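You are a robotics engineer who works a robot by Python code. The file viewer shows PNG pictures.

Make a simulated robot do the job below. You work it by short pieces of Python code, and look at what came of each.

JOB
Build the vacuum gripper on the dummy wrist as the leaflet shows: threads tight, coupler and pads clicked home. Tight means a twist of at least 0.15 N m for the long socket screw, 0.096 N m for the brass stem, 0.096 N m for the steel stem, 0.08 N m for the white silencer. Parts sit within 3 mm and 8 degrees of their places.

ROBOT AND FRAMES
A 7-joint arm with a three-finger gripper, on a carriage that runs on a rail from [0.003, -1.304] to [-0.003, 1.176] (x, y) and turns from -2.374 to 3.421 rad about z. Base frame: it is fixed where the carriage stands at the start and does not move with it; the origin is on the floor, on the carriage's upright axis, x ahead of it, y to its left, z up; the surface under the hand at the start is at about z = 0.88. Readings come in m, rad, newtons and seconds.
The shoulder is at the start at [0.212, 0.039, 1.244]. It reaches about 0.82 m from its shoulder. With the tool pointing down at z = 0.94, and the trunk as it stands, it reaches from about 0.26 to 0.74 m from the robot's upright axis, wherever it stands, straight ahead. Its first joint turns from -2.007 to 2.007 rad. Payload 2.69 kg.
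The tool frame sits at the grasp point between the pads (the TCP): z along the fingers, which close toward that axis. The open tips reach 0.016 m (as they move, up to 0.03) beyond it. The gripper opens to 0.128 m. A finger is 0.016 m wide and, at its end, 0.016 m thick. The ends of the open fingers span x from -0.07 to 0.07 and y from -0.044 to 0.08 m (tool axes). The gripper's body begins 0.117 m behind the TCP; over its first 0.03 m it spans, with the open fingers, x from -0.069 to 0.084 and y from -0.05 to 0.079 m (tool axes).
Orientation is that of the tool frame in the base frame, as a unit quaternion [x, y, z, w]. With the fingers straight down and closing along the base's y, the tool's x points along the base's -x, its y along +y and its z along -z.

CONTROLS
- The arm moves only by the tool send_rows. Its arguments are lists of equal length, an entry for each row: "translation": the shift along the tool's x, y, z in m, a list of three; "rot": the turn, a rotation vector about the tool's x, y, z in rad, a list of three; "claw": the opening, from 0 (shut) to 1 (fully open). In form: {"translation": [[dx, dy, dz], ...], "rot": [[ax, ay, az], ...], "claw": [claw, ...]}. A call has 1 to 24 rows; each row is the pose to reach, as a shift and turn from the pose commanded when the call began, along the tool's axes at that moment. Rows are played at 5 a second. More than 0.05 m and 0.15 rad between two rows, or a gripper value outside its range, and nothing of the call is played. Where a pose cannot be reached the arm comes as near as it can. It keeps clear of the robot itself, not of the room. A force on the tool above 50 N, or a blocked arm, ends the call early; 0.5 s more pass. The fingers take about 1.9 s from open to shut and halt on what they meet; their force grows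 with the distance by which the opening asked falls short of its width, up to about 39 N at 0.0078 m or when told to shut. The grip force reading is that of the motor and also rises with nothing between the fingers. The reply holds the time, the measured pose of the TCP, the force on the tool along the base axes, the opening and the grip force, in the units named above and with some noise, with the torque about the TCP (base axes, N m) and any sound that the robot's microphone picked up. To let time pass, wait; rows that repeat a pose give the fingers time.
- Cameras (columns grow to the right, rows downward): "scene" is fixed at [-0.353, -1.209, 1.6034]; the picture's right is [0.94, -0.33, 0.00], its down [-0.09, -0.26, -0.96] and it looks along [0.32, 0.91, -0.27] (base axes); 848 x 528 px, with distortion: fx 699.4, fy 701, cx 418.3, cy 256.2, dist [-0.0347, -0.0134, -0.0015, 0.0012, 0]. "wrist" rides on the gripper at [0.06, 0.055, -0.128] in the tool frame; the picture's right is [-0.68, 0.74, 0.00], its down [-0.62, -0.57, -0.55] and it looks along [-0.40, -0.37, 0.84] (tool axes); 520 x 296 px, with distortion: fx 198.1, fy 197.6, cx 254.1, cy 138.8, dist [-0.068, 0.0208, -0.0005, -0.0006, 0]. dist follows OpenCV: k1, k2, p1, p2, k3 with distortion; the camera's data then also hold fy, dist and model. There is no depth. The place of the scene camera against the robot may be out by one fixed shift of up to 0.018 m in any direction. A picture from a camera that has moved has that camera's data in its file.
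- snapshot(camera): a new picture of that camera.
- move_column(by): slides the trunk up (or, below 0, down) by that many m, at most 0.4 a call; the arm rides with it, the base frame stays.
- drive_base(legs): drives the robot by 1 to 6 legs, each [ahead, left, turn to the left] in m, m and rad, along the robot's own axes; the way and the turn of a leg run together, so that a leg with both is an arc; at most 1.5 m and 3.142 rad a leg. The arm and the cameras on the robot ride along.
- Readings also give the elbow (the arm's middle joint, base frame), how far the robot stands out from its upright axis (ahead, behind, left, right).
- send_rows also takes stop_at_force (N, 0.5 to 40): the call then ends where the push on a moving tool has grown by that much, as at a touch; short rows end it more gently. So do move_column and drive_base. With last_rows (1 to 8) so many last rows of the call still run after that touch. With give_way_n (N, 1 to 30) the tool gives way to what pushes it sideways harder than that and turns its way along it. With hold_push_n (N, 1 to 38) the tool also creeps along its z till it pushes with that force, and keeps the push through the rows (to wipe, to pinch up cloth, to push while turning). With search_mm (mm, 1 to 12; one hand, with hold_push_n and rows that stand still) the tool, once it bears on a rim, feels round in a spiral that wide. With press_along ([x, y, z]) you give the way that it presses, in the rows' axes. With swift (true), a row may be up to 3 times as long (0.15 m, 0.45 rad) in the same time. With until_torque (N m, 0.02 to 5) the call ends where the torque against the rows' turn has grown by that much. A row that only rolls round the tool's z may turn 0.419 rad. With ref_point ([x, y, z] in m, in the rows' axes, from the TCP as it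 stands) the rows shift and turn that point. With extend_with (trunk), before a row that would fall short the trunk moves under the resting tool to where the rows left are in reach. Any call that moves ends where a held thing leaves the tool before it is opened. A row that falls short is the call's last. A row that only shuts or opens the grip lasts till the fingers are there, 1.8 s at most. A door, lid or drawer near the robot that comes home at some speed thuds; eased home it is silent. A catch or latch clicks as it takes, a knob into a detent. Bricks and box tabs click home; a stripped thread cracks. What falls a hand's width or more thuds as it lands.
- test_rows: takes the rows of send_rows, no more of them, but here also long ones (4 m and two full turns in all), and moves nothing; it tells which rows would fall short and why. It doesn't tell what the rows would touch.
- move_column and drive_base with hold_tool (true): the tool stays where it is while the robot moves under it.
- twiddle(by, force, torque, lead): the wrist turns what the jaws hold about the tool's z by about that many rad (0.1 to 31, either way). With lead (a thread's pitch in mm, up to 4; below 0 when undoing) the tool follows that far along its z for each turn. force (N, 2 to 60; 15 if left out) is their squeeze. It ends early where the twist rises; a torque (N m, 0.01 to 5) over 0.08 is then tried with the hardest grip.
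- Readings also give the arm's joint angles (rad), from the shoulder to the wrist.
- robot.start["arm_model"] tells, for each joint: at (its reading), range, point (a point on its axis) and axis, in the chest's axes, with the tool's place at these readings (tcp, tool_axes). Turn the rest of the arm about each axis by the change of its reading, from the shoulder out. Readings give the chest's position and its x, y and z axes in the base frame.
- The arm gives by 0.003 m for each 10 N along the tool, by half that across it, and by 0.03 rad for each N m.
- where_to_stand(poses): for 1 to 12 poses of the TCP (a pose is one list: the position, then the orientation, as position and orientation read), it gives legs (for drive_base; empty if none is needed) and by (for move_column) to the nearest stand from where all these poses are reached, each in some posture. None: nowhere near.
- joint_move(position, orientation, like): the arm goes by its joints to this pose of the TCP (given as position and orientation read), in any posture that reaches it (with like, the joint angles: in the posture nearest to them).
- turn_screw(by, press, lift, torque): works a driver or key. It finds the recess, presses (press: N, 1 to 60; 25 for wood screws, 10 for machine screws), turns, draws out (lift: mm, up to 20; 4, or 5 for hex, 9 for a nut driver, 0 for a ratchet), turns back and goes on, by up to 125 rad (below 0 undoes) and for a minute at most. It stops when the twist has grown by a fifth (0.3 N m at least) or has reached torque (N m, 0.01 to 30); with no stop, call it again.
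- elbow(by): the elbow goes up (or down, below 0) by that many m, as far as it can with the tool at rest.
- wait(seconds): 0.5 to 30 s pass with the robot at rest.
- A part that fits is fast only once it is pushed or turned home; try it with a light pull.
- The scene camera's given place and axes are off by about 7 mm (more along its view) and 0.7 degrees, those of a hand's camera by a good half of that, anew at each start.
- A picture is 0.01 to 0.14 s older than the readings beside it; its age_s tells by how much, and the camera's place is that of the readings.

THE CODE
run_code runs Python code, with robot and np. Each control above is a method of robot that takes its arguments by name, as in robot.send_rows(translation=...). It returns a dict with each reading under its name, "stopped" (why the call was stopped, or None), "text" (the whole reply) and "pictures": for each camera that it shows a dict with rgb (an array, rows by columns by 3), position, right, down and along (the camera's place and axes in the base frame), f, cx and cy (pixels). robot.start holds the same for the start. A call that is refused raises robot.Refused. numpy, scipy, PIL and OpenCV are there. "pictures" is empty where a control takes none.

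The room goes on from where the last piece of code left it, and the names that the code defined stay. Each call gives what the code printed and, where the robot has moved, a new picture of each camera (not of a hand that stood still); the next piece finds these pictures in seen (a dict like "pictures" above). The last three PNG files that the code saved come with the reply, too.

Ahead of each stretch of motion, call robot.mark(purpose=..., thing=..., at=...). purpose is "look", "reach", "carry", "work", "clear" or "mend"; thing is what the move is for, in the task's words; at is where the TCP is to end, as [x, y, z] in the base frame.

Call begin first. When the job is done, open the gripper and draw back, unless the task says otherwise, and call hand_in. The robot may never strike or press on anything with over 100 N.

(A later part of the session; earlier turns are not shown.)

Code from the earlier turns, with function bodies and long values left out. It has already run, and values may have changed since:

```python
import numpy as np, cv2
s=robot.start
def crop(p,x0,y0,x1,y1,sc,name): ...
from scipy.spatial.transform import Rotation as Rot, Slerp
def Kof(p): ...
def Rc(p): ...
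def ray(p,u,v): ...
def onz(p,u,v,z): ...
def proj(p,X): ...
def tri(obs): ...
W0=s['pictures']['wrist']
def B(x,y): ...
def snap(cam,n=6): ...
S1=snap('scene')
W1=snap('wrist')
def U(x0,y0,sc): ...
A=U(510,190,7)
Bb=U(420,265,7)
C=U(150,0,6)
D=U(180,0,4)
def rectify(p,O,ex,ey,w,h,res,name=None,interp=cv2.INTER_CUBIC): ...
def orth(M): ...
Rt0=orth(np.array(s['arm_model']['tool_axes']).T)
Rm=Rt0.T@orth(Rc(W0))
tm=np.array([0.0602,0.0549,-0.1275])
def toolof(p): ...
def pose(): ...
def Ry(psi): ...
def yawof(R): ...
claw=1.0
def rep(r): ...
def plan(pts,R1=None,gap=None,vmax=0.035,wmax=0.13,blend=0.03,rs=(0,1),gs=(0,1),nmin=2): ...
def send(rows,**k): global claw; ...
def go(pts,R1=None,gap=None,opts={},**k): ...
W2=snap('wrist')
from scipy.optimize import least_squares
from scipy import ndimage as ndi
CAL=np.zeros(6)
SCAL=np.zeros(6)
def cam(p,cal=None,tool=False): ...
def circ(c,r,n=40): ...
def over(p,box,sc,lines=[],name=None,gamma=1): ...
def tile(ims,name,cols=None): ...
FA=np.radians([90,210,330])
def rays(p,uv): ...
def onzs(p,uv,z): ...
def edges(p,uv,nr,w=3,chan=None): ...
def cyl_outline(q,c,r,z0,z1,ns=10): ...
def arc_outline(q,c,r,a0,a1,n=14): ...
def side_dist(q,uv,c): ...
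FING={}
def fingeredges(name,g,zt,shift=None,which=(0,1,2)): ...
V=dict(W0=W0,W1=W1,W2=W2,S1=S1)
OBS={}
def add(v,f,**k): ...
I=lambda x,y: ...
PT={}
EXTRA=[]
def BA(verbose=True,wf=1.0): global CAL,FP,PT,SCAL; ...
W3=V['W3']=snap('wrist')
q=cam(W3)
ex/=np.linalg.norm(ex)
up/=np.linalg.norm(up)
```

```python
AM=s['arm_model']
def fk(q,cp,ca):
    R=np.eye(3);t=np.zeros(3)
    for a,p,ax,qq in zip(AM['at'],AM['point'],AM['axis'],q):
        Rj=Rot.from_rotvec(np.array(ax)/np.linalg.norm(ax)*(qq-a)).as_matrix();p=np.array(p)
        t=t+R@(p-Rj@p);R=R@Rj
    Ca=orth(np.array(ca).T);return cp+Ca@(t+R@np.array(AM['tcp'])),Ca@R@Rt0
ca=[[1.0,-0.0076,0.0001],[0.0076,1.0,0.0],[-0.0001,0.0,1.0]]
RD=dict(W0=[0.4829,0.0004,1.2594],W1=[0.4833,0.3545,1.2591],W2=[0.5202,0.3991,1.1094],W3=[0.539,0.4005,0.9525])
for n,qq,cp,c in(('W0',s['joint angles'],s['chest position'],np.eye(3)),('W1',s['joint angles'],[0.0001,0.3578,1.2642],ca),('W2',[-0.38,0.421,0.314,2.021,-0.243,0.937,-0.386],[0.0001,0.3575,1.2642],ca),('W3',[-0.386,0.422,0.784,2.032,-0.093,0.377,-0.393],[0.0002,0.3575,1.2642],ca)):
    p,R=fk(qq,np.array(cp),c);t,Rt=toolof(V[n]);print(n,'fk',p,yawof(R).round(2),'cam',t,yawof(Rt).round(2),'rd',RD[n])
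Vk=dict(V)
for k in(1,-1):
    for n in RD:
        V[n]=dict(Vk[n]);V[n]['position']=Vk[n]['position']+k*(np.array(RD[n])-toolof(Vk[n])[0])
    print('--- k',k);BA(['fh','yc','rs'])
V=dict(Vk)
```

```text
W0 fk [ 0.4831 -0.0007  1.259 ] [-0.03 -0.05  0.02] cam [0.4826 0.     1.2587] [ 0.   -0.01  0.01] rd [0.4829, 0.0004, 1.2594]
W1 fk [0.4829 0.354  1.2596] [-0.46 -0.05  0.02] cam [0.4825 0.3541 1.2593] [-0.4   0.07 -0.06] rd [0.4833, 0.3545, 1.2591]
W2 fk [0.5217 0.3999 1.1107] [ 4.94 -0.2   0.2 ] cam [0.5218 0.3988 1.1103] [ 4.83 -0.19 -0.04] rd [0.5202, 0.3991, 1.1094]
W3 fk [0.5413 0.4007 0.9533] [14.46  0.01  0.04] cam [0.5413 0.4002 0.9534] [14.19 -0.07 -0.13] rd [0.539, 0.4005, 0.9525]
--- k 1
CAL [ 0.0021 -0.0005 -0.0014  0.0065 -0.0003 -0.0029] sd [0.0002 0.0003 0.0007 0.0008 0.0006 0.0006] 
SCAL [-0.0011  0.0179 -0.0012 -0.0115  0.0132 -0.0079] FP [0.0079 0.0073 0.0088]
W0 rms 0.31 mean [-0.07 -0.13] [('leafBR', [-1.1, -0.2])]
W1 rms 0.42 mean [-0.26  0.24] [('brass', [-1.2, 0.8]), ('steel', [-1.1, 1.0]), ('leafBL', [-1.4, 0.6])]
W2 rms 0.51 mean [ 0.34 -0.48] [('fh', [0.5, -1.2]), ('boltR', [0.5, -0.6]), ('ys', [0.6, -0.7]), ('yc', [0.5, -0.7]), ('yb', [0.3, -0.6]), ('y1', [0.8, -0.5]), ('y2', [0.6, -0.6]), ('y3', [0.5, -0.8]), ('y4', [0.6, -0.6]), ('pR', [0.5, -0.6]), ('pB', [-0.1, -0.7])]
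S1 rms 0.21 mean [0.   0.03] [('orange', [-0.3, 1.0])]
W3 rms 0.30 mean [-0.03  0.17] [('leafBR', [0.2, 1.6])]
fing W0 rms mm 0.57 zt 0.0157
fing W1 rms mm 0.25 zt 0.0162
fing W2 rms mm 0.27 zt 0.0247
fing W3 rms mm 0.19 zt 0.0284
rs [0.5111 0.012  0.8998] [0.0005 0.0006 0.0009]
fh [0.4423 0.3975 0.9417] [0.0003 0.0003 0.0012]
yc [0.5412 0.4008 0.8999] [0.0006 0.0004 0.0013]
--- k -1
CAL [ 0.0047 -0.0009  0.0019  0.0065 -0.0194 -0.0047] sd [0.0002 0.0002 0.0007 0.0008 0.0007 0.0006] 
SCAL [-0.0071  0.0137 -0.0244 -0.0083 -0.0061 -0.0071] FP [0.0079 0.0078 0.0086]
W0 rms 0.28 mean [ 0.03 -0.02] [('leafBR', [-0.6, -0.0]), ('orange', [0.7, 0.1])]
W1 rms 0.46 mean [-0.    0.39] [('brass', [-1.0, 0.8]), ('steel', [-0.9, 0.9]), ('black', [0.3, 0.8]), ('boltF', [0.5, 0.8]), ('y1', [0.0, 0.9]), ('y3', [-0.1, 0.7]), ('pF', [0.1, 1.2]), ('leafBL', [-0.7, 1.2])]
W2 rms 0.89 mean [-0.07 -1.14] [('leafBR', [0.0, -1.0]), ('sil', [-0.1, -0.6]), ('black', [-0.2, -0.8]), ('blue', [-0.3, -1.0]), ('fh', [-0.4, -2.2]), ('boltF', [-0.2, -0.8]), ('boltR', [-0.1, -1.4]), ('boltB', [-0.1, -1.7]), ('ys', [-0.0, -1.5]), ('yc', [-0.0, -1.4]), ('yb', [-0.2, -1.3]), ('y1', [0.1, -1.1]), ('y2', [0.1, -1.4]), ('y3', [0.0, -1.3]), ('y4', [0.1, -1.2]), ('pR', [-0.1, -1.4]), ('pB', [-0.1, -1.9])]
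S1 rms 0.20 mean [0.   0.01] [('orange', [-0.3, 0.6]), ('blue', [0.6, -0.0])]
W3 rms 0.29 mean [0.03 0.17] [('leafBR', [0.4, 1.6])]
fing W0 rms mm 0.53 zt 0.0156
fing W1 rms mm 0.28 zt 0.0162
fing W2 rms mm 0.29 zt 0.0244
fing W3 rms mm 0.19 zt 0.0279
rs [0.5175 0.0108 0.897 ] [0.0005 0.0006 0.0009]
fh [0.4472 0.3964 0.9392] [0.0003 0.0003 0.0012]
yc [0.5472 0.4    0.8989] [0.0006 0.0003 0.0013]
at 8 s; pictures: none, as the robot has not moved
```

```python
INT=np.zeros(5);KK=0.0;DV={}
for n in V: V[n]['name']=n
for n in RD: V[n]['rd']=np.array(RD[n])
def tpose(p,dv=None,kk=None):
    t,Rt=toolof(p);dv=DV.get(p.get('name'),np.zeros(6)) if dv is None else dv
    if 'rd' in p: t=t+(KK if kk is None else kk)*(p['rd']-t)
    return t+dv[:3],Rot.from_rotvec(dv[3:]).as_matrix()@Rt
def cam(p,cal=None,tool=False,it=None,dv=None,kk=None):
    q=dict(p)
    if p['f']>500:
        c=SCAL if cal is None else cal
        R=Rot.from_rotvec(c[3:]).as_matrix()@orth(Rc(p));o=p['position']+c[:3]
    else:
        c=CAL if cal is None else cal;it=INT if it is None else it
        t,Rt=(np.zeros(3),np.eye(3)) if tool else tpose(p,dv,kk)
        R=Rt@Rot.from_rotvec(c[3:]).as_matrix()@Rm;o=t+Rt@(tm+c[:3])
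        q['f']=p['f']*(1+it[0]);q['fy']=p['fy']*(1+it[0]+it[4]);q['cx']=p['cx']+it[1]*200;q['cy']=p['cy']+it[2]*200;q['dist']=p['dist']+[it[3],0,0,0,0]
    q['position']=o;q['right'],q['down'],q['along']=R.T;return q
def BA(verbose=True,si=1e-5,sp=1e-5,sr=1e-5,k0_=0,sk=1e-4,quiet=False):
    global CAL,SCAL,PT,FP,INT,KK,DV
    cnt={}
    for v,n in OBS: cnt.setdefault(n,[]).append(v)
    names=[n for n in cnt if len(cnt[n])>1]
    X0=np.array([tri([(cam(V[v]),*OBS[(v,n)]) for v in cnt[n]])[0] for n in names])
    by={v:[i for i,n in enumerate(names) if (v,n) in OBS] for v in V};by={v:i for v,i in by.items() if i};wv=[v for v in by if v[0]=='W']
    fn=list(FING);k0=12+3*len(names);k1=k0+3+len(fn)
    x0=np.r_[CAL,SCAL,X0.ravel(),.008,.0077,.008,[FING[f][1] for f in fn],np.zeros(5),k0_,np.zeros(6*len(wv))]
    def rob(e): e=np.asarray(e);return np.sign(e)*np.sqrt(2*2.25*(np.sqrt(1+e*e/2.25)-1)+1e-30) if False else e/(1+e*e/4)**.25
    def res(x,show=False):
        X=x[12:k0].reshape(-1,3);it=x[k1:k1+5];kk=x[k1+5];dv=x[k1+6:].reshape(-1,6)
        o=[x[:3]/.004,x[3:6]/.007,x[6:9]/.015,x[9:12]/.012,(x[k0:k0+3]-[.008,.0077,.008])/.0005,it/si*[1,1,1,1,3],[(kk-k0_)/sk],(dv/([sp]*3+[sr]*3)).ravel()]
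        for v,ii in by.items():
            q=cam(V[v],x[6:12]) if v[0]=='S' else cam(V[v],x[:6],False,it,dv[wv.index(v)],kk)
            e=np.atleast_2d(proj(q,X[ii]))-np.array([OBS[(v,names[i])] for i in ii]);o.append(rob(e.ravel()/.25))
            if show: print(v,'rms %.2f'%np.sqrt((e**2).mean()),'dv mm/mrad',(1e3*DV.get(v,np.zeros(1))).round(1),[(names[i],ee.round(1).tolist()) for i,ee in zip(ii,e) if np.abs(ee).max()>.8])
        for j,f in enumerate(fn):
            g,zt0,out=FING[f];q=cam(V[f],x[:6],True,it);zt=x[k0+3+j];o.append([(zt-zt0)/(.0006 if g>.127 else .003)]);ee=[]
            for k,e1,e2 in out:
                c=np.array([np.cos(FA[k]),np.sin(FA[k])])*(g/2+x[k0+2])
                if len(e1): ee.append(np.abs(side_dist(q,e1,c))-x[k0])
                if len(e2): ee.append(np.linalg.norm(onzs(q,e2,zt)[:,:2]-c,axis=1)-x[k0+1])
            ee=np.concatenate(ee);o.append(rob(ee/.0004))
            if show and not quiet: print('fing',f,'rms mm %.2f'%(1e3*np.sqrt((ee**2).mean())),'zt',round(zt,4))
        for fx in EXTRA: o.append(np.atleast_1d(fx(dict(zip(names,X)),x[:6],it)))
        return np.concatenate(o)
    so=least_squares(res,x0,x_scale='jac',max_nfev=25);x=so.x
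    CAL,SCAL=x[:6],x[6:12];PT=dict(zip(names,x[12:k0].reshape(-1,3)));FP=x[k0:k0+3];INT=x[k1:k1+5];KK=x[k1+5];DV=dict(zip(wv,x[k1+6:].reshape(-1,6)))
    sd=np.sqrt(np.diag(np.linalg.inv(so.jac.T@so.jac)))
    print('cost %.1f'%so.cost,'CAL',CAL,'sd',sd[:6],'\nSCAL',SCAL,'FP',FP,'INT',INT,'KK %.2f +-%.2f'%(KK,sd[k1+5]));res(x,True)
    if verbose:
        for i,n in enumerate(names):
            if verbose is True or n in verbose: print(n,PT[n],sd[12+3*i:15+3*i])
for kw in(dict(si=.01),dict(si=.01,k0_=1),dict(si=.01,sk=1),dict(sp=.001,sr=.003,sk=1,k0_=.5)):
    print('-----',kw);BA(['fh','yc','rs'],quiet=True,**kw)
```

```text
----- {'si': 0.01}
cost 184.2 CAL [ 0.0036 -0.0006  0.      0.0041 -0.0033 -0.0017] sd [0.0002 0.0002 0.0008 0.0018 0.0031 0.0012] 
SCAL [-0.0036  0.0093 -0.0132 -0.0066  0.0069 -0.0072] FP [0.0079 0.0076 0.0088] INT [ 0.0012 -0.0038 -0.0071  0.0056 -0.0011] KK 0.00 +-0.00
W0 rms 0.27 dv mm/mrad [ 0.  0.  0.  0. -0.  0.] []
W1 rms 0.38 dv mm/mrad [ 0. -0.  0. -0. -0. -0.] [('brass', [-0.9, 0.7]), ('pF', [0.1, 0.9]), ('leafBL', [-1.3, 0.8])]
W2 rms 0.67 dv mm/mrad [-0.  0. -0.  0.  0. -0.] [('fh', [0.0, -1.7]), ('boltR', [0.1, -1.0]), ('boltB', [-0.0, -1.1]), ('ys', [0.2, -1.1]), ('yc', [0.2, -1.0]), ('yb', [0.0, -1.0]), ('y1', [0.4, -0.9]), ('y2', [0.2, -1.0]), ('y3', [0.2, -1.1]), ('y4', [0.3, -1.0]), ('pR', [0.2, -1.1]), ('pB', [-0.1, -1.4])]
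S1 rms 0.20 dv mm/mrad [0.] [('orange', [-0.2, 0.8])]
W3 rms 0.28 dv mm/mrad [ 0. -0.  0. -0. -0.  0.] [('leafBR', [0.2, 1.6])]
rs [0.5153 0.0113 0.8968] [0.0005 0.0006 0.0011]
fh [0.4445 0.3972 0.9409] [0.0003 0.0003 0.0011]
yc [0.5442 0.4005 0.8995] [0.0005 0.0003 0.0012]
----- {'si': 0.01, 'k0_': 1}
cost 167.8 CAL [ 0.0024 -0.0004 -0.0012  0.0071  0.0007 -0.0008] sd [0.0002 0.0002 0.0008 0.0017 0.003  0.0012] 
SCAL [-0.0029  0.0084 -0.0064 -0.0066  0.0134 -0.0071] FP [0.0079 0.0075 0.0089] INT [ 0.0005 -0.0027 -0.0011  0.0087 -0.0048] KK 1.00 +-0.00
W0 rms 0.27 dv mm/mrad [ 0.  0.  0.  0. -0.  0.] [('steel', [0.9, 0.0])]
W1 rms 0.39 dv mm/mrad [ 0. -0.  0. -0. -0. -0.] [('brass', [-1.0, 0.8]), ('leafBL', [-1.8, 0.4])]
W2 rms 0.47 dv mm/mrad [-0.  0. -0.  0.  0. -0.] [('fh', [0.5, -1.2])]
S1 rms 0.22 dv mm/mrad [0.] [('orange', [-0.2, 1.1])]
W3 rms 0.26 dv mm/mrad [ 0. -0.  0. -0. -0.  0.] [('leafBR', [0.1, 1.5])]
rs [0.5124 0.0121 0.897 ] [0.0005 0.0006 0.0011]
fh [0.4423 0.398  0.9416] [0.0003 0.0003 0.0011]
yc [0.541  0.401  0.8998] [0.0005 0.0003 0.0012]
----- {'si': 0.01, 'sk': 1}
cost 167.9 CAL [ 0.0021 -0.0003 -0.0013  0.0077  0.0015 -0.0006] sd [0.0003 0.0002 0.0008 0.0018 0.0031 0.0012] 
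SCAL [-0.0028  0.0084 -0.0048 -0.0068  0.0147 -0.0072] FP [0.0079 0.0075 0.009 ] INT [ 0.0001 -0.0025 -0.0001  0.0092 -0.0055] KK 1.19 +-0.15
W0 rms 0.28 dv mm/mrad [ 0.  0.  0.  0. -0.  0.] [('steel', [0.9, 0.0])]
W1 rms 0.40 dv mm/mrad [ 0. -0.  0. -0. -0. -0.] [('brass', [-1.0, 0.8]), ('leafBL', [-1.9, 0.3])]
W2 rms 0.46 dv mm/mrad [-0.  0. -0.  0.  0. -0.] [('fh', [0.6, -1.1]), ('y1', [0.8, -0.5])]
S1 rms 0.23 dv mm/mrad [0.] [('orange', [-0.2, 1.1])]
W3 rms 0.25 dv mm/mrad [ 0. -0.  0. -0. -0.  0.] [('leafBR', [0.1, 1.4])]
rs [0.5118 0.0122 0.8971] [0.0007 0.0006 0.0011]
fh [0.4419 0.3981 0.9418] [0.0005 0.0003 0.0011]
yc [0.5404 0.4012 0.8998] [0.0007 0.0003 0.0012]
----- {'sp': 0.001, 'sr': 0.003, 'sk': 1, 'k0_': 0.5}
cost 99.8 CAL [ 0.0034 -0.0011 -0.0002  0.0039 -0.0094 -0.0045] sd [0.0004 0.0004 0.0008 0.0025 0.0024 0.001 ] 
SCAL [-0.0048  0.0067 -0.0135 -0.0061  0.0066 -0.0065] FP [0.0079 0.0075 0.0087] INT [-0. -0. -0.  0. -0.] KK 0.38 +-0.44
W0 rms 0.29 dv mm/mrad [ 0.1  0.  -0.1 -2.7  1.4 -0.4] [('leafBR', [-1.0, -0.0])]
W1 rms 0.21 dv mm/mrad [ 0.1 -0.6 -0.1 -1.4  0.9 -1.6] []
W2 rms 0.13 dv mm/mrad [-0.8  0.8  0.7  1.5  0.6 -0.2] []
S1 rms 0.20 dv mm/mrad [0.] [('orange', [-0.4, 1.0])]
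W3 rms 0.25 dv mm/mrad [ 0.5 -0.3 -0.4  1.6 -2.3  2.4] [('leafBR', [0.2, 1.4])]
rs [0.5149 0.0113 0.8962] [0.0013 0.0014 0.0016]
fh [0.4445 0.3969 0.9409] [0.001  0.0007 0.0016]
yc [0.5437 0.4007 0.8994] [0.0011 0.0008 0.0017]
at 8 s; pictures: none, as the robot has not moved
```

```python
BAK=dict(sp=.001,sr=.003,quiet=True)
BA(['fh','yc','ys','yb','pR','boltR'],**BAK)
def rel(X,v):
    t,R=tpose(V[v]);t0,R0_=toolof(V[v]);return t0+R0_@R.T@(np.array(X)-t)
def raw(p): return cam(p,dv=np.zeros(6),kk=0)
q=raw(W3);f=U(150,0,8);yc=rel(PT['yc'],'W3');print(yc)
cs=np.array([onz(q,*OBS[('W3',n)],yc[2]) for n in('y1','y2','y3','y4')]);d=cs-np.roll(cs,1,0)
print(cs,cs.mean(0),np.linalg.norm(d,axis=1),np.degrees(np.arctan2(d[:,1],d[:,0])))
def zat(q,uv,xy):
    o,d=ray(q,*uv);t=(np.array(xy[:2])-o[:2])@d[:2]/(d[:2]@d[:2]);return (o+t*d)[2]
print(zat(q,f(610,663),cs[0]),zat(q,f(1043,572),cs[1]))
```

```text
cost 100.1 CAL [ 0.0035 -0.0012 -0.0001  0.0036 -0.0102 -0.0046] sd [0.0004 0.0004 0.0008 0.0024 0.0022 0.0009] 
SCAL [-0.0048  0.0066 -0.0143 -0.0058  0.006  -0.0067] FP [0.0079 0.0075 0.0087] INT [-0. -0. -0.  0. -0.] KK 0.00 +-0.00
W0 rms 0.30 dv mm/mrad [ 0.3  0.   0.  -2.6  0.8 -0.6] [('leafBR', [-1.0, -0.0])]
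W1 rms 0.21 dv mm/mrad [ 0.4 -0.6 -0.1 -1.4  0.2 -1.7] []
W2 rms 0.13 dv mm/mrad [-0.9  0.8  0.6  1.6  0.7 -0.4] []
S1 rms 0.20 dv mm/mrad [0.] [('orange', [-0.4, 1.0])]
W3 rms 0.25 dv mm/mrad [ 0.2 -0.2 -0.5  1.5 -2.3  2.2] [('leafBR', [0.2, 1.4])]
fh [0.445  0.3968 0.941 ] [0.0007 0.0007 0.0016]
boltR [0.4841 0.343  0.891 ] [0.0008 0.0009 0.0016]
ys [0.5271 0.4055 0.8992] [0.0009 0.0008 0.0017]
yc [0.5442 0.4006 0.8996] [0.0009 0.0008 0.0017]
yb [0.5615 0.3957 0.8998] [0.001  0.0008 0.0017]
pR [0.4943 0.3332 0.8889] [0.0009 0.0011 0.0022]
[0.5439 0.4007 0.9001]
[[0.5094 0.3814 0.9001]
 [0.5249 0.4356 0.9001]
 [0.5787 0.4201 0.9001]
 [0.5636 0.3659 0.9001]] [0.5442 0.4007 0.9001] [0.0564 0.0563 0.056  0.0563] [ 163.9441   74.0621  -16.054  -105.5915]
0.8800056706477476 0.881941067163827
at 8 s; pictures: none, as the robot has not moved
```

```python
def grip(g,n=3,hold=1):
    cl=list(np.linspace(claw,g/0.128,n+1)[1:])+[g/0.128]*hold
    return send(dict(translation=[[0,0,0]]*len(cl),rot=[[0,0,0]]*len(cl),claw=[float(c) for c in cl]))
tg=np.array([0.5441-0.005*0.961,0.4007+0.005*0.274,0.9130])
robot.mark(purpose="reach",thing="yellow spacer",at=tg.tolist())
r=go([tg],14.1,0.075,vmax=0.012)
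W4=V['W4']=snap('wrist');W4['name']='W4';q=raw(W4)
def sq(c,yaw,a,b):
    R=Rot.from_euler('z',yaw,degrees=True).as_matrix();return np.array(c)+np.array([[a,b,0],[-a,b,0],[-a,-b,0],[a,-b,0],[a,b,0]])@R.T
def fing(p,g,zt,r=.0078):
    t,R=toolof(p);return [t+circ([np.cos(a)*(g/2+.0085),np.sin(a)*(g/2+.0085),zt],r)@R.T for a in FA]
over(q,(170,50,340,190),8,[sq([0.5441,0.4007,0.9001],-15.9,.028,.028)]+fing(W4,r['finger_gap'],.0285),'a.png')
```

```text
t 9.1 pos [0.5378 0.4013 0.9139] rd [0.5377, 0.4021, 0.9146] ypr [14.2  -0.07 -0.14] F [0.1, -0.1, -0.1] T [-0.01, 0.04, -0.02] gap 0.0754 gf 0.1 stop None q [-0.394, 0.431, 0.906, 2.012, -0.061, 0.258, -0.361]
   >> joints allow a turn about the tool's z of: [3.665, -2.793]
at 9 s; pictures: scene, wrist, a.png
```

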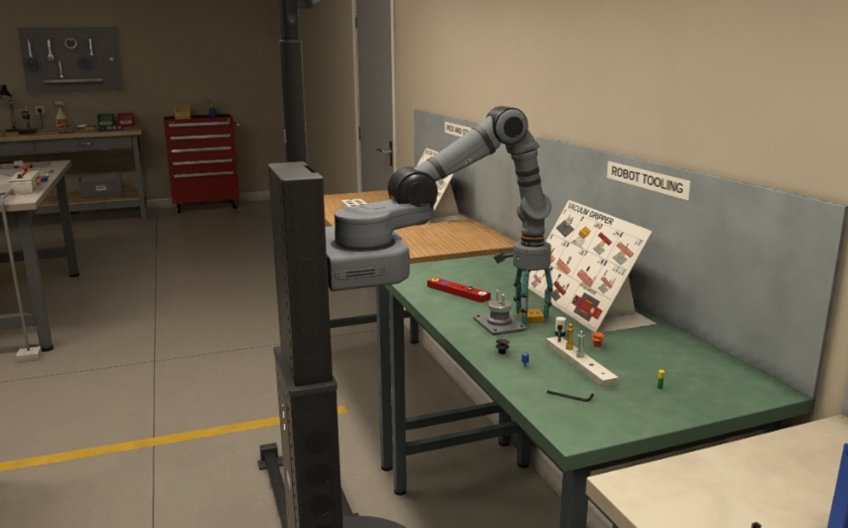

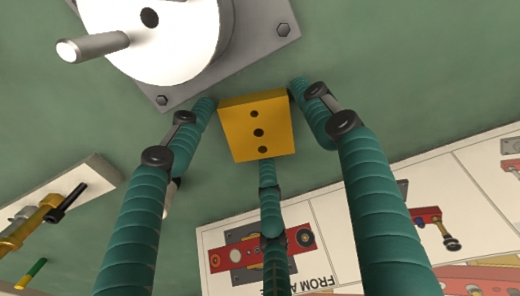

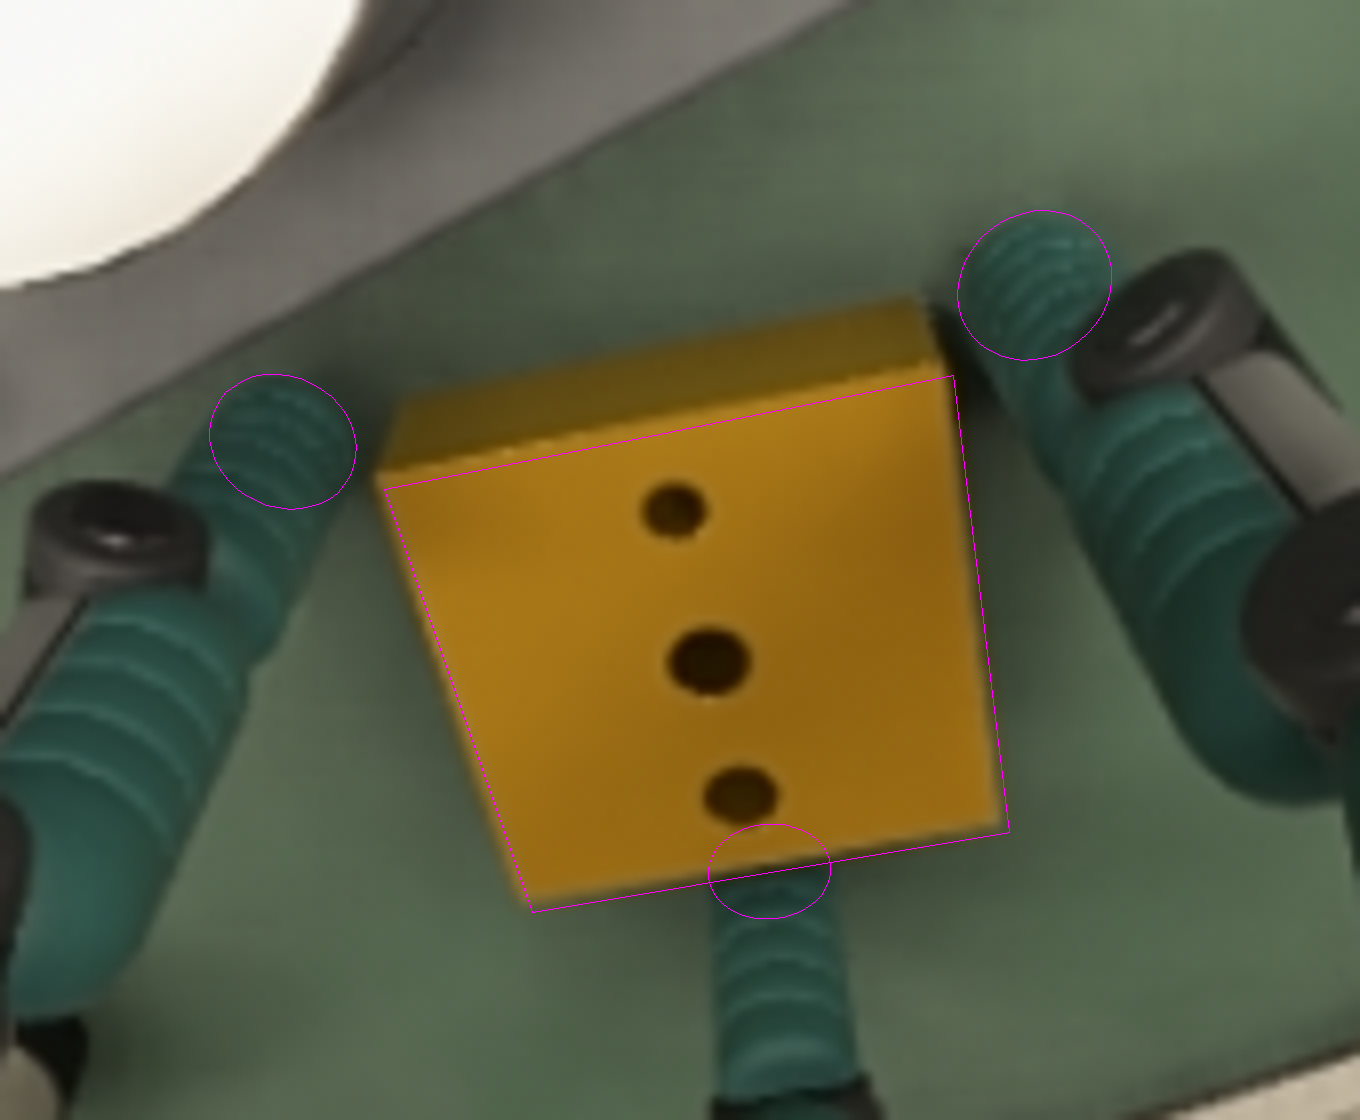

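```python
LAST=r
QD=dict(W0=[0,1,0,0],W1=[0.003,1,0,0],W2=[-0.043,0.999,0.001,0],W3=[-0.125,0.992,0,0.001],W4=r['orientation']);W4['rd']=np.array(r['position'])
for n in QD: V[n]['rq']=QD[n]
def camtool(p):
    R=orth(Rc(p))@Rm.T; return np.array(p['position'])-R@tm,R
def toolof(p): return np.array(p['rd'],float),Rot.from_quat(p['rq']).as_matrix()
def pose(): return np.array(LAST['position'],float),Rot.from_quat(LAST['orientation']).as_matrix()
def rep(r):
    global LAST
    LAST=r;p,R=pose()
    print('t',r['time_s'],'pos',p,'ypr',yawof(R).round(2),'F',r['force'],'T',r['wrist_torque'],'gap',r['finger_gap'],'gf',r['grasp_force'],'stop',r['stopped'],'q',r['joint angles'])
    known=('time_s','position','orientation','force:','wrist_torque','finger_gap','grasp_force','joint angles','elbow','trunk travel','robot x','stands out','chest ','joints allow')
    for l in r['text'].split('\n'):
        if not l.startswith(known): print('   >>',l)
    return r
def view(n,k=4):
    p=snap('wrist',k);p['name']=n;p['rd']=np.array(LAST['position']);p['rq']=LAST['orientation'];p['gap']=LAST['finger_gap'];V[n]=p;return raw(p)
def blob(p,uv,rad,dark=True):
    g=p['rgb'].astype(float).mean(2);g=g if dark else -g
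    for it in range(3):
        t=np.arange(-rad,rad+.01,.2);X,Y=np.meshgrid(uv[0]+t,uv[1]+t);G=ndi.map_coordinates(g,[Y,X],order=1);rr=np.hypot(X-uv[0],Y-uv[1])
        lo=np.percentile(G[rr<rad*.4],30);hi=np.median(G[(rr>rad*.9)&(rr<=rad)]);w=np.clip(((lo+hi)/2-G)/(hi-lo)*4+.5,0,1)*(rr<rad)
        uv=np.array([(w*X).sum(),(w*Y).sum()])/w.sum()
    return uv
add('W4',U(170,50,8),ys=(674,510),yc=(709,661),yb=(741,796),y1=(372,475),y2=(946,362),y3=(1000,821),y4=(523,902))
OBS[('W4','fh')]=blob(W4,(149,17),13)
add('W4',I,boltR=(161.5,100),boltB=(283.3,30.3))
OBS.pop(('W3','leafBR'))
fingeredges('W4',.0754,.0285)
BAK=dict(sp=.0003,sr=.0007,quiet=True)
BA(True,**BAK)
crop(W4,40,0,320,130,5,'a.png')
```

```text
cost 148.8 CAL [ 0.0024 -0.001  -0.0005  0.005  -0.0042 -0.0032] sd [0.0002 0.0002 0.0006 0.0011 0.0011 0.0007] 
SCAL [ 0.0002  0.0084 -0.0136 -0.0046  0.0097 -0.0051] FP [0.0079 0.0072 0.0085] INT [-0.  0. -0.  0. -0.] KK -0.00 +-0.00
W0 rms 0.23 dv mm/mrad [-0.1  0.2 -0.   0.1  0.3  0.3] []
W1 rms 0.25 dv mm/mrad [-0.4 -0.4 -0.1 -1.1  0.9 -0.5] [('brass', [-0.9, 0.6]), ('leafBL', [-0.8, -0.1])]
W2 rms 0.21 dv mm/mrad [ 0.3  0.6  0.3  0.6 -0.6  0.1] [('orange', [0.0, 0.8])]
S1 rms 0.22 dv mm/mrad [0.] [('orange', [-0.3, 1.1])]
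W3 rms 0.10 dv mm/mrad [ 0.6 -0.2  0.2  0.3 -0.1  0.4] []
W4 rms 0.12 dv mm/mrad [-0.3 -0.1 -0.4 -0.1  0.1  0.1] []
leafBR [0.6486 0.2496 0.8855] [0.0007 0.0006 0.001 ]
rs [0.5135 0.0121 0.8972] [0.0005 0.0007 0.0009]
rb [0.5134 0.0604 0.8971] [0.0006 0.0006 0.001 ]
orange [0.6104 0.1825 0.9074] [0.0006 0.0006 0.0011]
brass [0.5125 0.1565 0.9618] [0.0004 0.0005 0.0007]
steel [0.513 0.108 0.961] [0.0004 0.0006 0.0008]
cart [ 0.6093 -0.065   0.9213] [0.0006 0.0008 0.0009]
rc1 [ 0.4936 -0.0164  0.898 ] [0.0007 0.0009 0.0018]
rc2 [ 0.5346 -0.0169  0.8983] [0.0008 0.001  0.002 ]
sil [0.5597 0.278  0.9248] [0.0005 0.0005 0.001 ]
black [0.3688 0.2288 0.9092] [0.0005 0.0006 0.0011]
blue [0.3836 0.1367 0.9148] [0.0005 0.0008 0.001 ]
screw [0.513  0.2039 0.9404] [0.0004 0.0006 0.0008]
fh [0.4434 0.3973 0.9425] [0.0003 0.0003 0.001 ]
boltF [0.4044 0.3432 0.8919] [0.0004 0.0005 0.0011]
boltR [0.4821 0.3435 0.892 ] [0.0004 0.0004 0.001 ]
boltB [0.4814 0.4506 0.9002] [0.0006 0.0004 0.0046]
ys [0.5249 0.4059 0.9001] [0.0005 0.0003 0.0011]
yc [0.542  0.4011 0.9006] [0.0005 0.0003 0.0011]
yb [0.5592 0.3962 0.9007] [0.0005 0.0003 0.001 ]
y1 [0.508  0.3812 0.899 ] [0.0005 0.0005 0.0016]
y2 [0.5223 0.4358 0.9026] [0.0007 0.0003 0.002 ]
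y3 [0.5765 0.4204 0.9004] [0.0008 0.0003 0.0013]
y4 [0.5631 0.3653 0.8976] [0.0007 0.0005 0.0013]
pF [0.3946 0.3331 0.8882] [0.0006 0.001  0.0035]
pR [0.4923 0.3338 0.8898] [0.0004 0.0008 0.0018]
pB [0.4921 0.4618 0.8876] [0.0008 0.0006 0.0051]
leafBL [0.6551 0.6671 0.8874] [0.0014 0.0014 0.0022]
leafTR [0.8002 0.248  1.1445] [0.0013 0.0007 0.0011]
at 9 s; pictures: a.png
```

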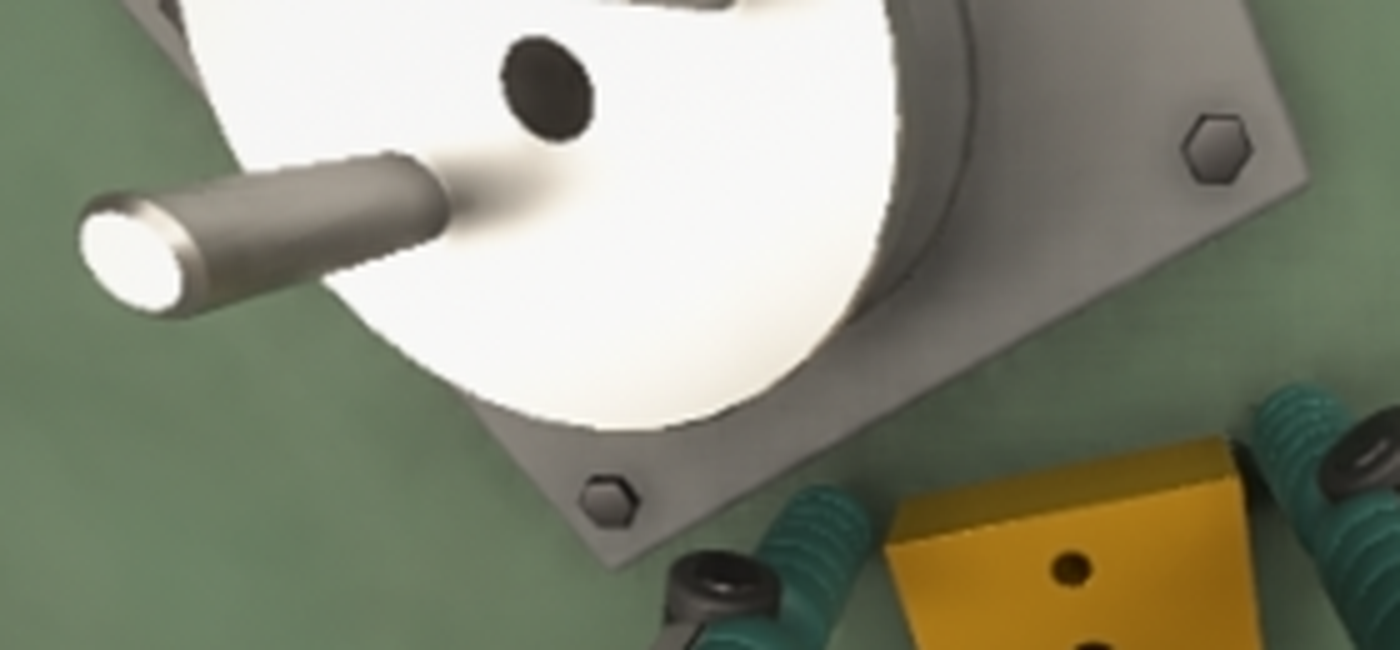

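```python
add('W4',U(40,0,5),pinB=(132,261));add('W3',U(0,0,3),pinB=(385,94));add('W2',U(165,0,10),pinB=(392,440))
print(tri([(cam(V[v]),*OBS[(v,'pinB')]) for v in('W2','W3','W4')]))
r=grip(0.0595,3,2)
q=view('W5')
over(q,(170,50,340,190),8,[sq([0.5423,0.4012,0.9008],-15.9,.028,.028)]+fing(q,r['finger_gap'],.0285),'a.png')
```

```text
(array([0.4434, 0.379 , 0.974 ]), [0.00015812597589625775, 0.0003240496277227918, 0.00017510711186503994])
t 10.9 pos [0.5387 0.402  0.9159] ypr [14.14  0.37  0.19] F [-0.2, 0.6, 0.3] T [-0.01, -0.05, 0.0] gap 0.0667 gf 36.4 stop None q [-0.391, 0.426, 0.906, 2.005, -0.054, 0.272, -0.374]
   >> mean force: [-0.09, 0.06, 0.39]
at 11 s; pictures: scene, wrist, a.png
```

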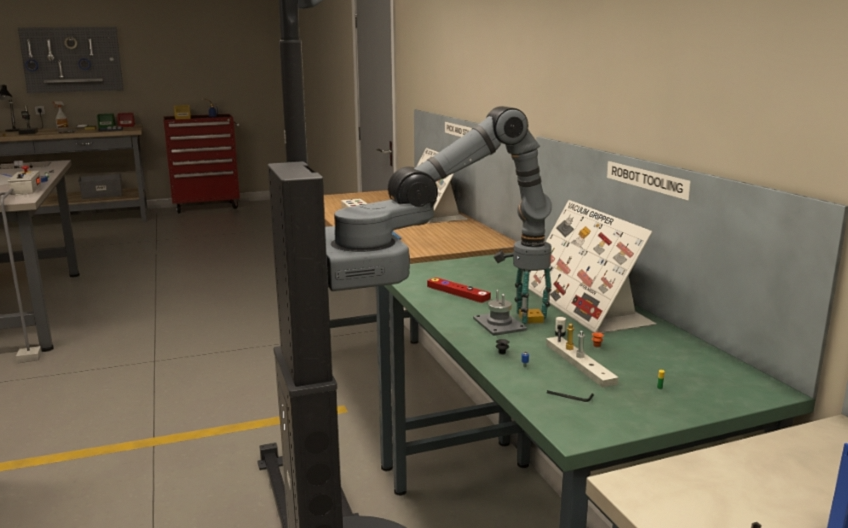

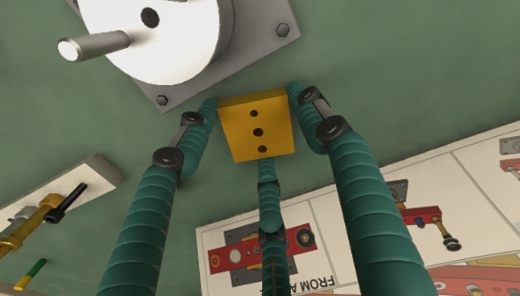

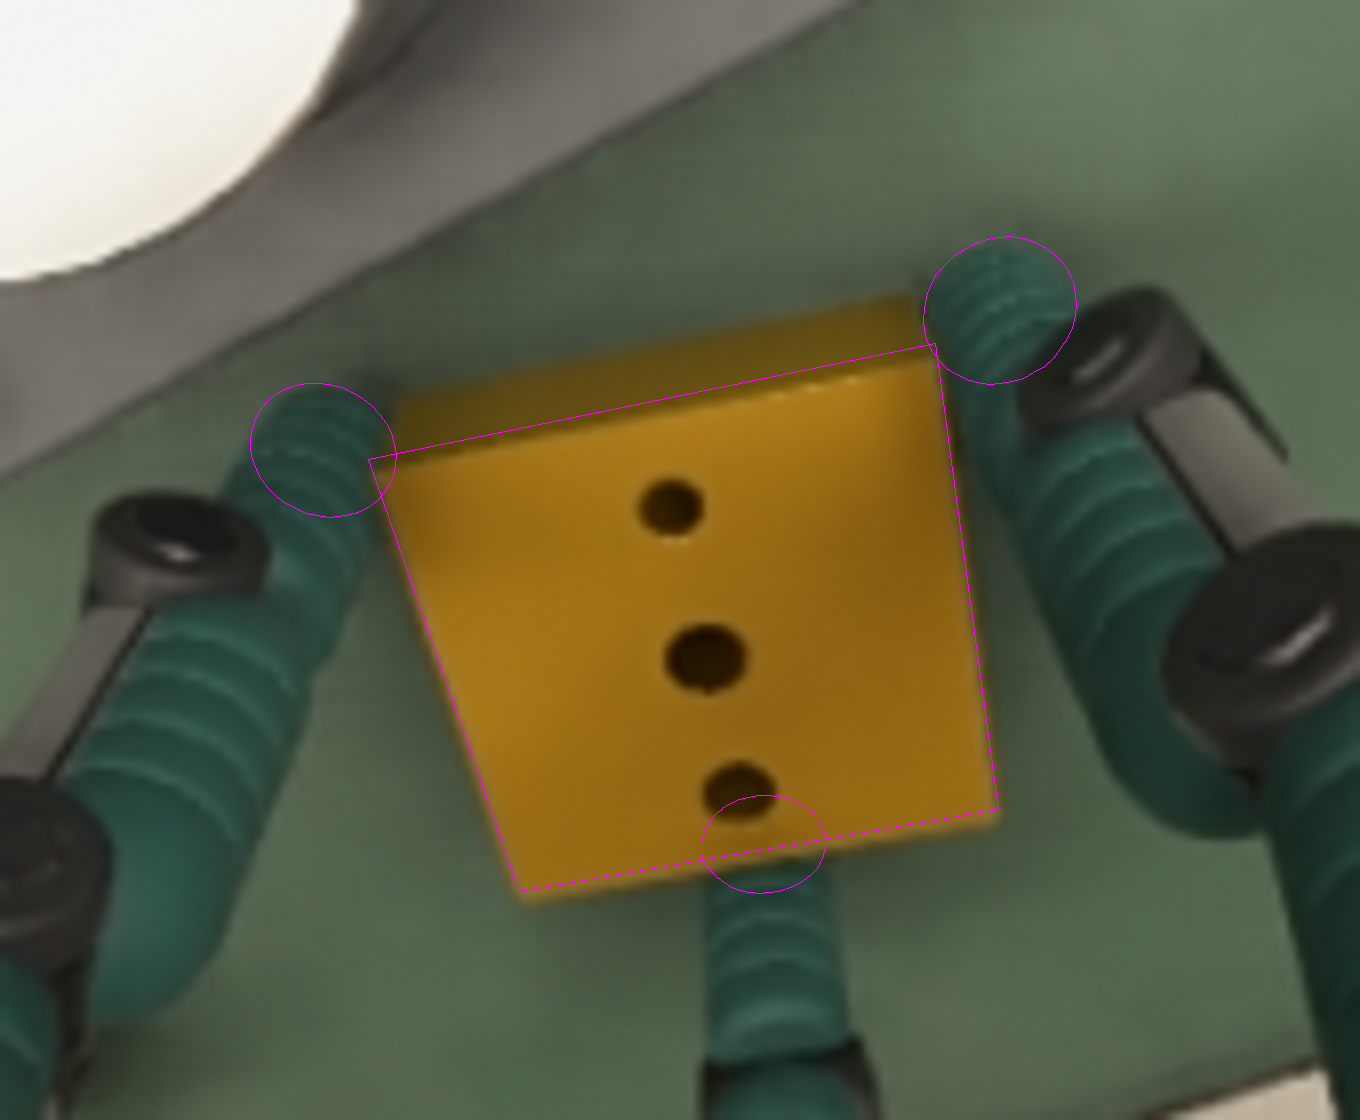

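```python
def track(v,n,rad,dark=True):
    q=raw(V[v]);u0=proj(q,PT[n]);u=blob(V[v],u0,rad,dark);OBS[(v,n)]=u;print(v,n,u.round(2),(u-u0).round(2));return u
PT['pinB']=np.array([0.4434,0.379,0.974])
track('W5','fh',13)
f=U(170,50,8);t,R=pose()
H=np.array([onz(q,*blob(V['W5'],f(*u),7),0.9007) for u in((671,507),(706,658),(739,791))]);print(H)
Ht=(H-t)@R;print(Ht);d=H[2]-H[0];print(np.degrees(np.arctan2(d[1],d[0])))
nt=R.T@[0,0,1.]
psi=14.14+(-90-np.degrees(np.arctan2(d[1],d[0])));print(psi)
tg=np.array([0.4434,0.3972,0])-Ry(psi)@Ht[1];tg[2]=1.06;print(tg)
robot.mark(purpose="carry",thing="yellow spacer",at=[tg[0],tg[1],0.977])
rows=plan([[t[0],t[1],1.05],tg],psi,rs=(0.12,1),blend=0.045)
print(len(rows['claw']),robot.test_rows(**rows)['text'])
r=send(rows)
q=view('W6')
over(q,(170,20,340,190),8,[PT[n] for n in('fh','pinB','boltB','boltR','boltF')]+[toolof(q)[0]+toolof(q)[1]@h for h in Ht],'a.png')
```

```text
W5 fh [149.63  17.35] [0.71 3.06]
[[0.5264 0.4057 0.9007]
 [0.5436 0.4006 0.9007]
 [0.5609 0.3957 0.9007]]
[[ 0.011   0.0065  0.0153]
 [-0.0045 -0.0026  0.0152]
 [-0.0201 -0.0116  0.015 ]]
-16.16372085928197
-59.69627914071803
[0.4434 0.4024 1.06  ]
16 every row is in reach
t 14.6 pos [0.4427 0.4002 1.0584] ypr [-59.59  -0.21   0.14] F [-0.9, -0.4, -1.3] T [0.04, -0.01, 0.01] gap 0.0667 gf 36.1 stop None q [-0.588, 0.749, 0.288, 2.375, -0.134, 0.553, 0.726]
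at 15 s; pictures: scene, wrist, a.png
```

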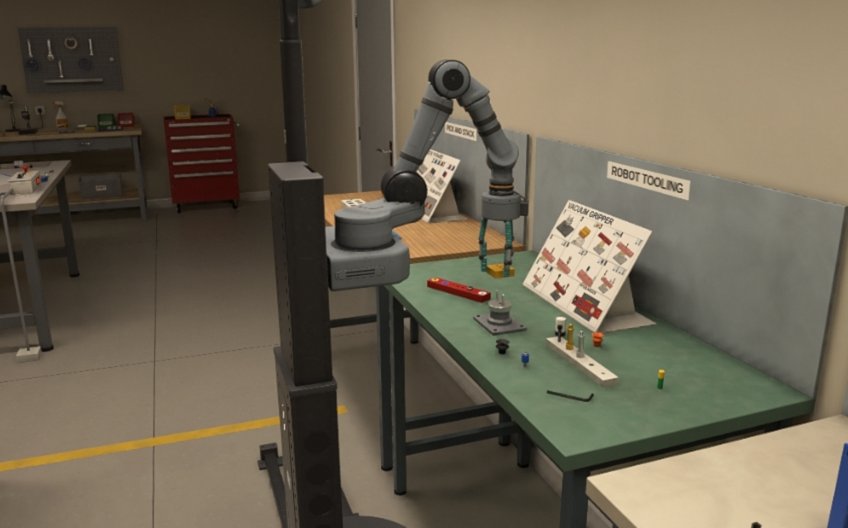

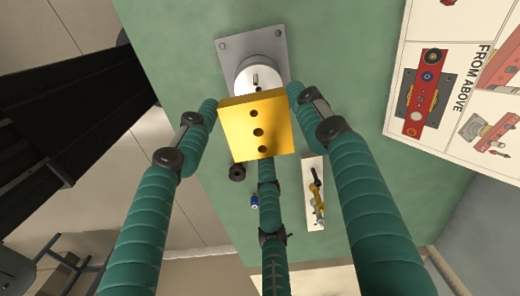

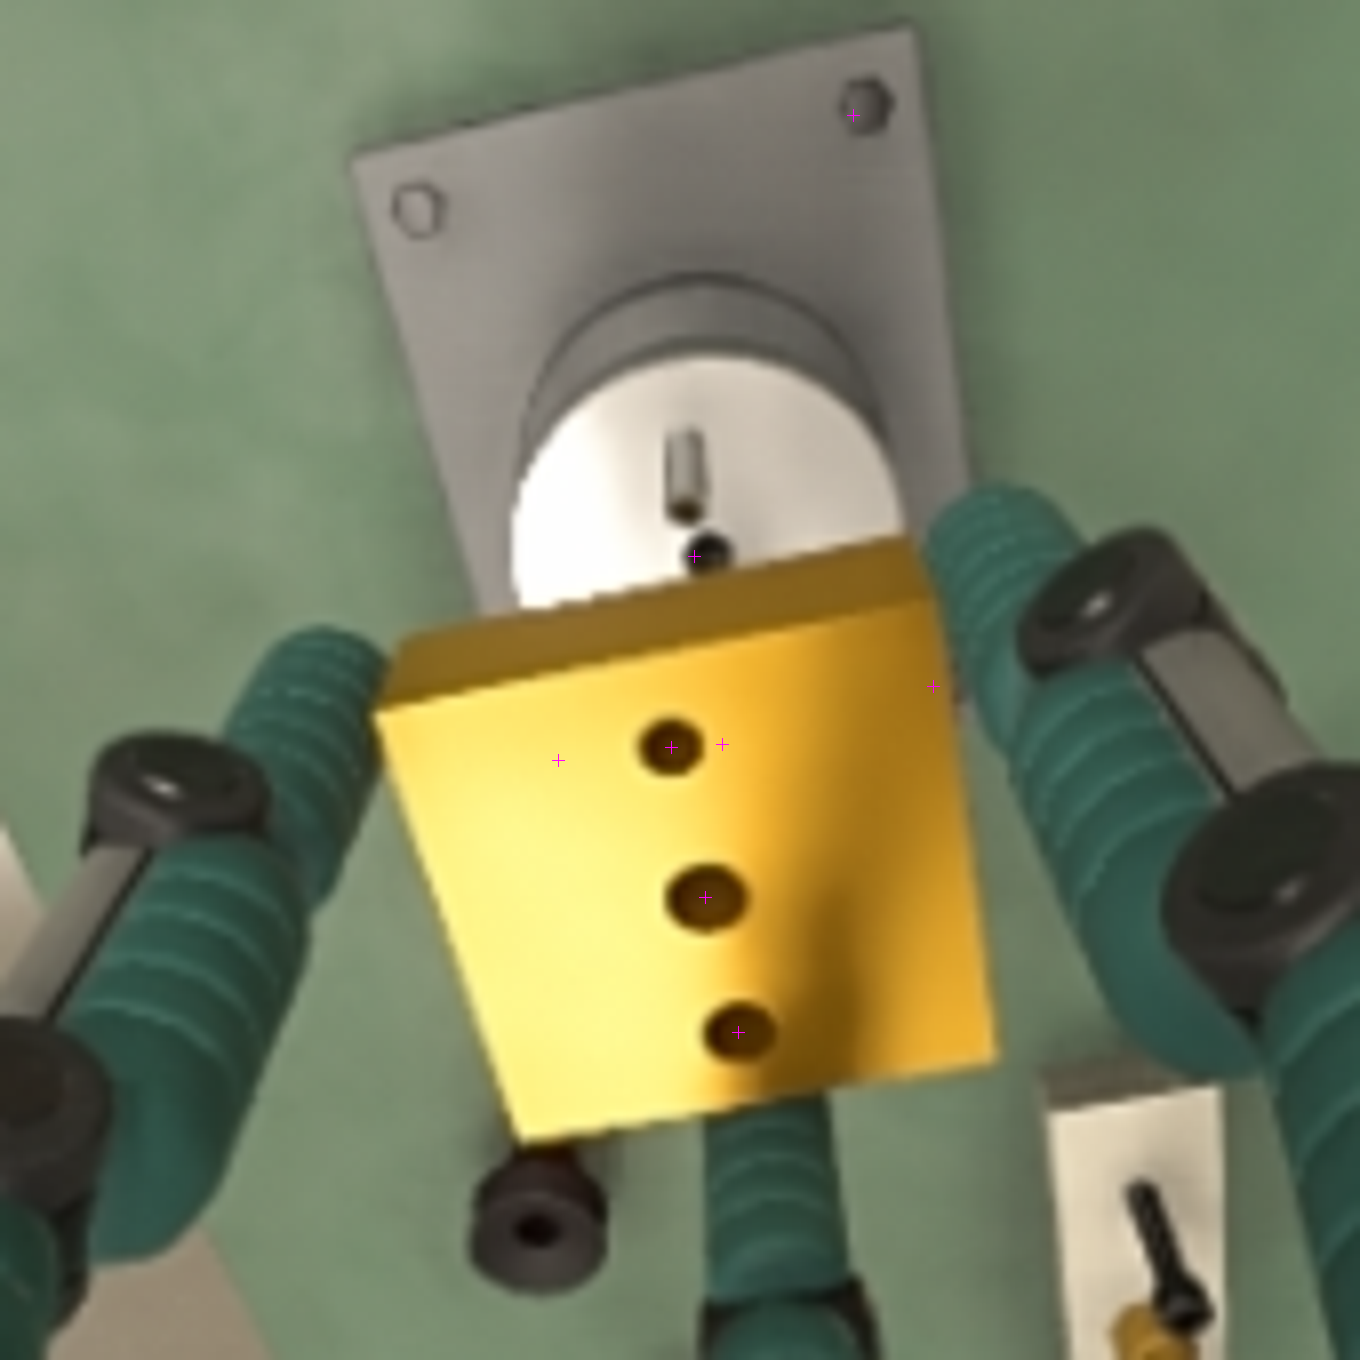

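```python
f=U(170,20,8)
add('W6',f,fh=(708,555),boltB=(867,106),pB=(916,24),black=(538,1237),screw=(1187,1311))
OBS[('W5','pinB')]=blob(V['W5'],(67,49.5),12,False)
OBS[('W4','pinB')]=blob(V['W4'],(66,52),12,False)
def lk(a,b,n,w=9):
    p0=np.float32(OBS[(a,n)]).reshape(1,1,2);g=lambda v:cv2.cvtColor(V[v]['rgb'],cv2.COLOR_RGB2GRAY)
    p1,_,_=cv2.calcOpticalFlowPyrLK(g(a),g(b),p0,None,winSize=(2*w+1,2*w+1),maxLevel=1);OBS[(b,n)]=p1[0,0].astype(float);print(n,p1-p0)
for n in('boltR','boltB','fh'): lk('W4','W5',n)
lk('W4','W5','pinB',14)
for n in('W2','W3','W4','W5','W6'):
    t,R=camtool(V[n]);t2,R2=toolof(V[n]);print(n,t,yawof(R).round(2),t2,yawof(R2).round(2),V[n]['sd'],V[n]['age_s'])
t,R=camtool(seen['wrist']);print(t,yawof(R))
crop(V['W6'],220,140,400,240,8,'a.png')
```

```text
boltR [[[0.1817 0.0406]]]
boltB [[[-0.5361  0.3637]]]
fh [[[ 0.5604 -0.0987]]]
pinB [[[ 1.5927 -1.0861]]]
W2 [0.5218 0.3988 1.1103] [ 4.83 -0.19 -0.04] [0.5202 0.3991 1.1094] [4.93 0.   0.11] [0. 0. 0.] 0.027
W3 [0.5413 0.4002 0.9534] [14.19 -0.07 -0.13] [0.539  0.4005 0.9525] [14.36 -0.11  0.01] [0. 0. 0.] 0.044
W4 [0.5378 0.4013 0.9139] [14.2  -0.07 -0.14] [0.5377 0.4021 0.9146] [14.25  0.01  0.11] [0. 0. 0.] 0.046
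W5 [0.5389 0.4022 0.9146] [14.21  0.13  0.08] [0.5387 0.402  0.9159] [14.14  0.37  0.19] [0. 0. 0.] 0.047
W6 [0.4405 0.3996 1.0583] [-59.7    0.01  -0.01] [0.4427 0.4002 1.0584] [-59.59  -0.21   0.14] [0. 0. 0.] 0.032
[0.4405 0.3996 1.0583] [-59.7008   0.0075  -0.0089]
at 15 s; pictures: a.png
```

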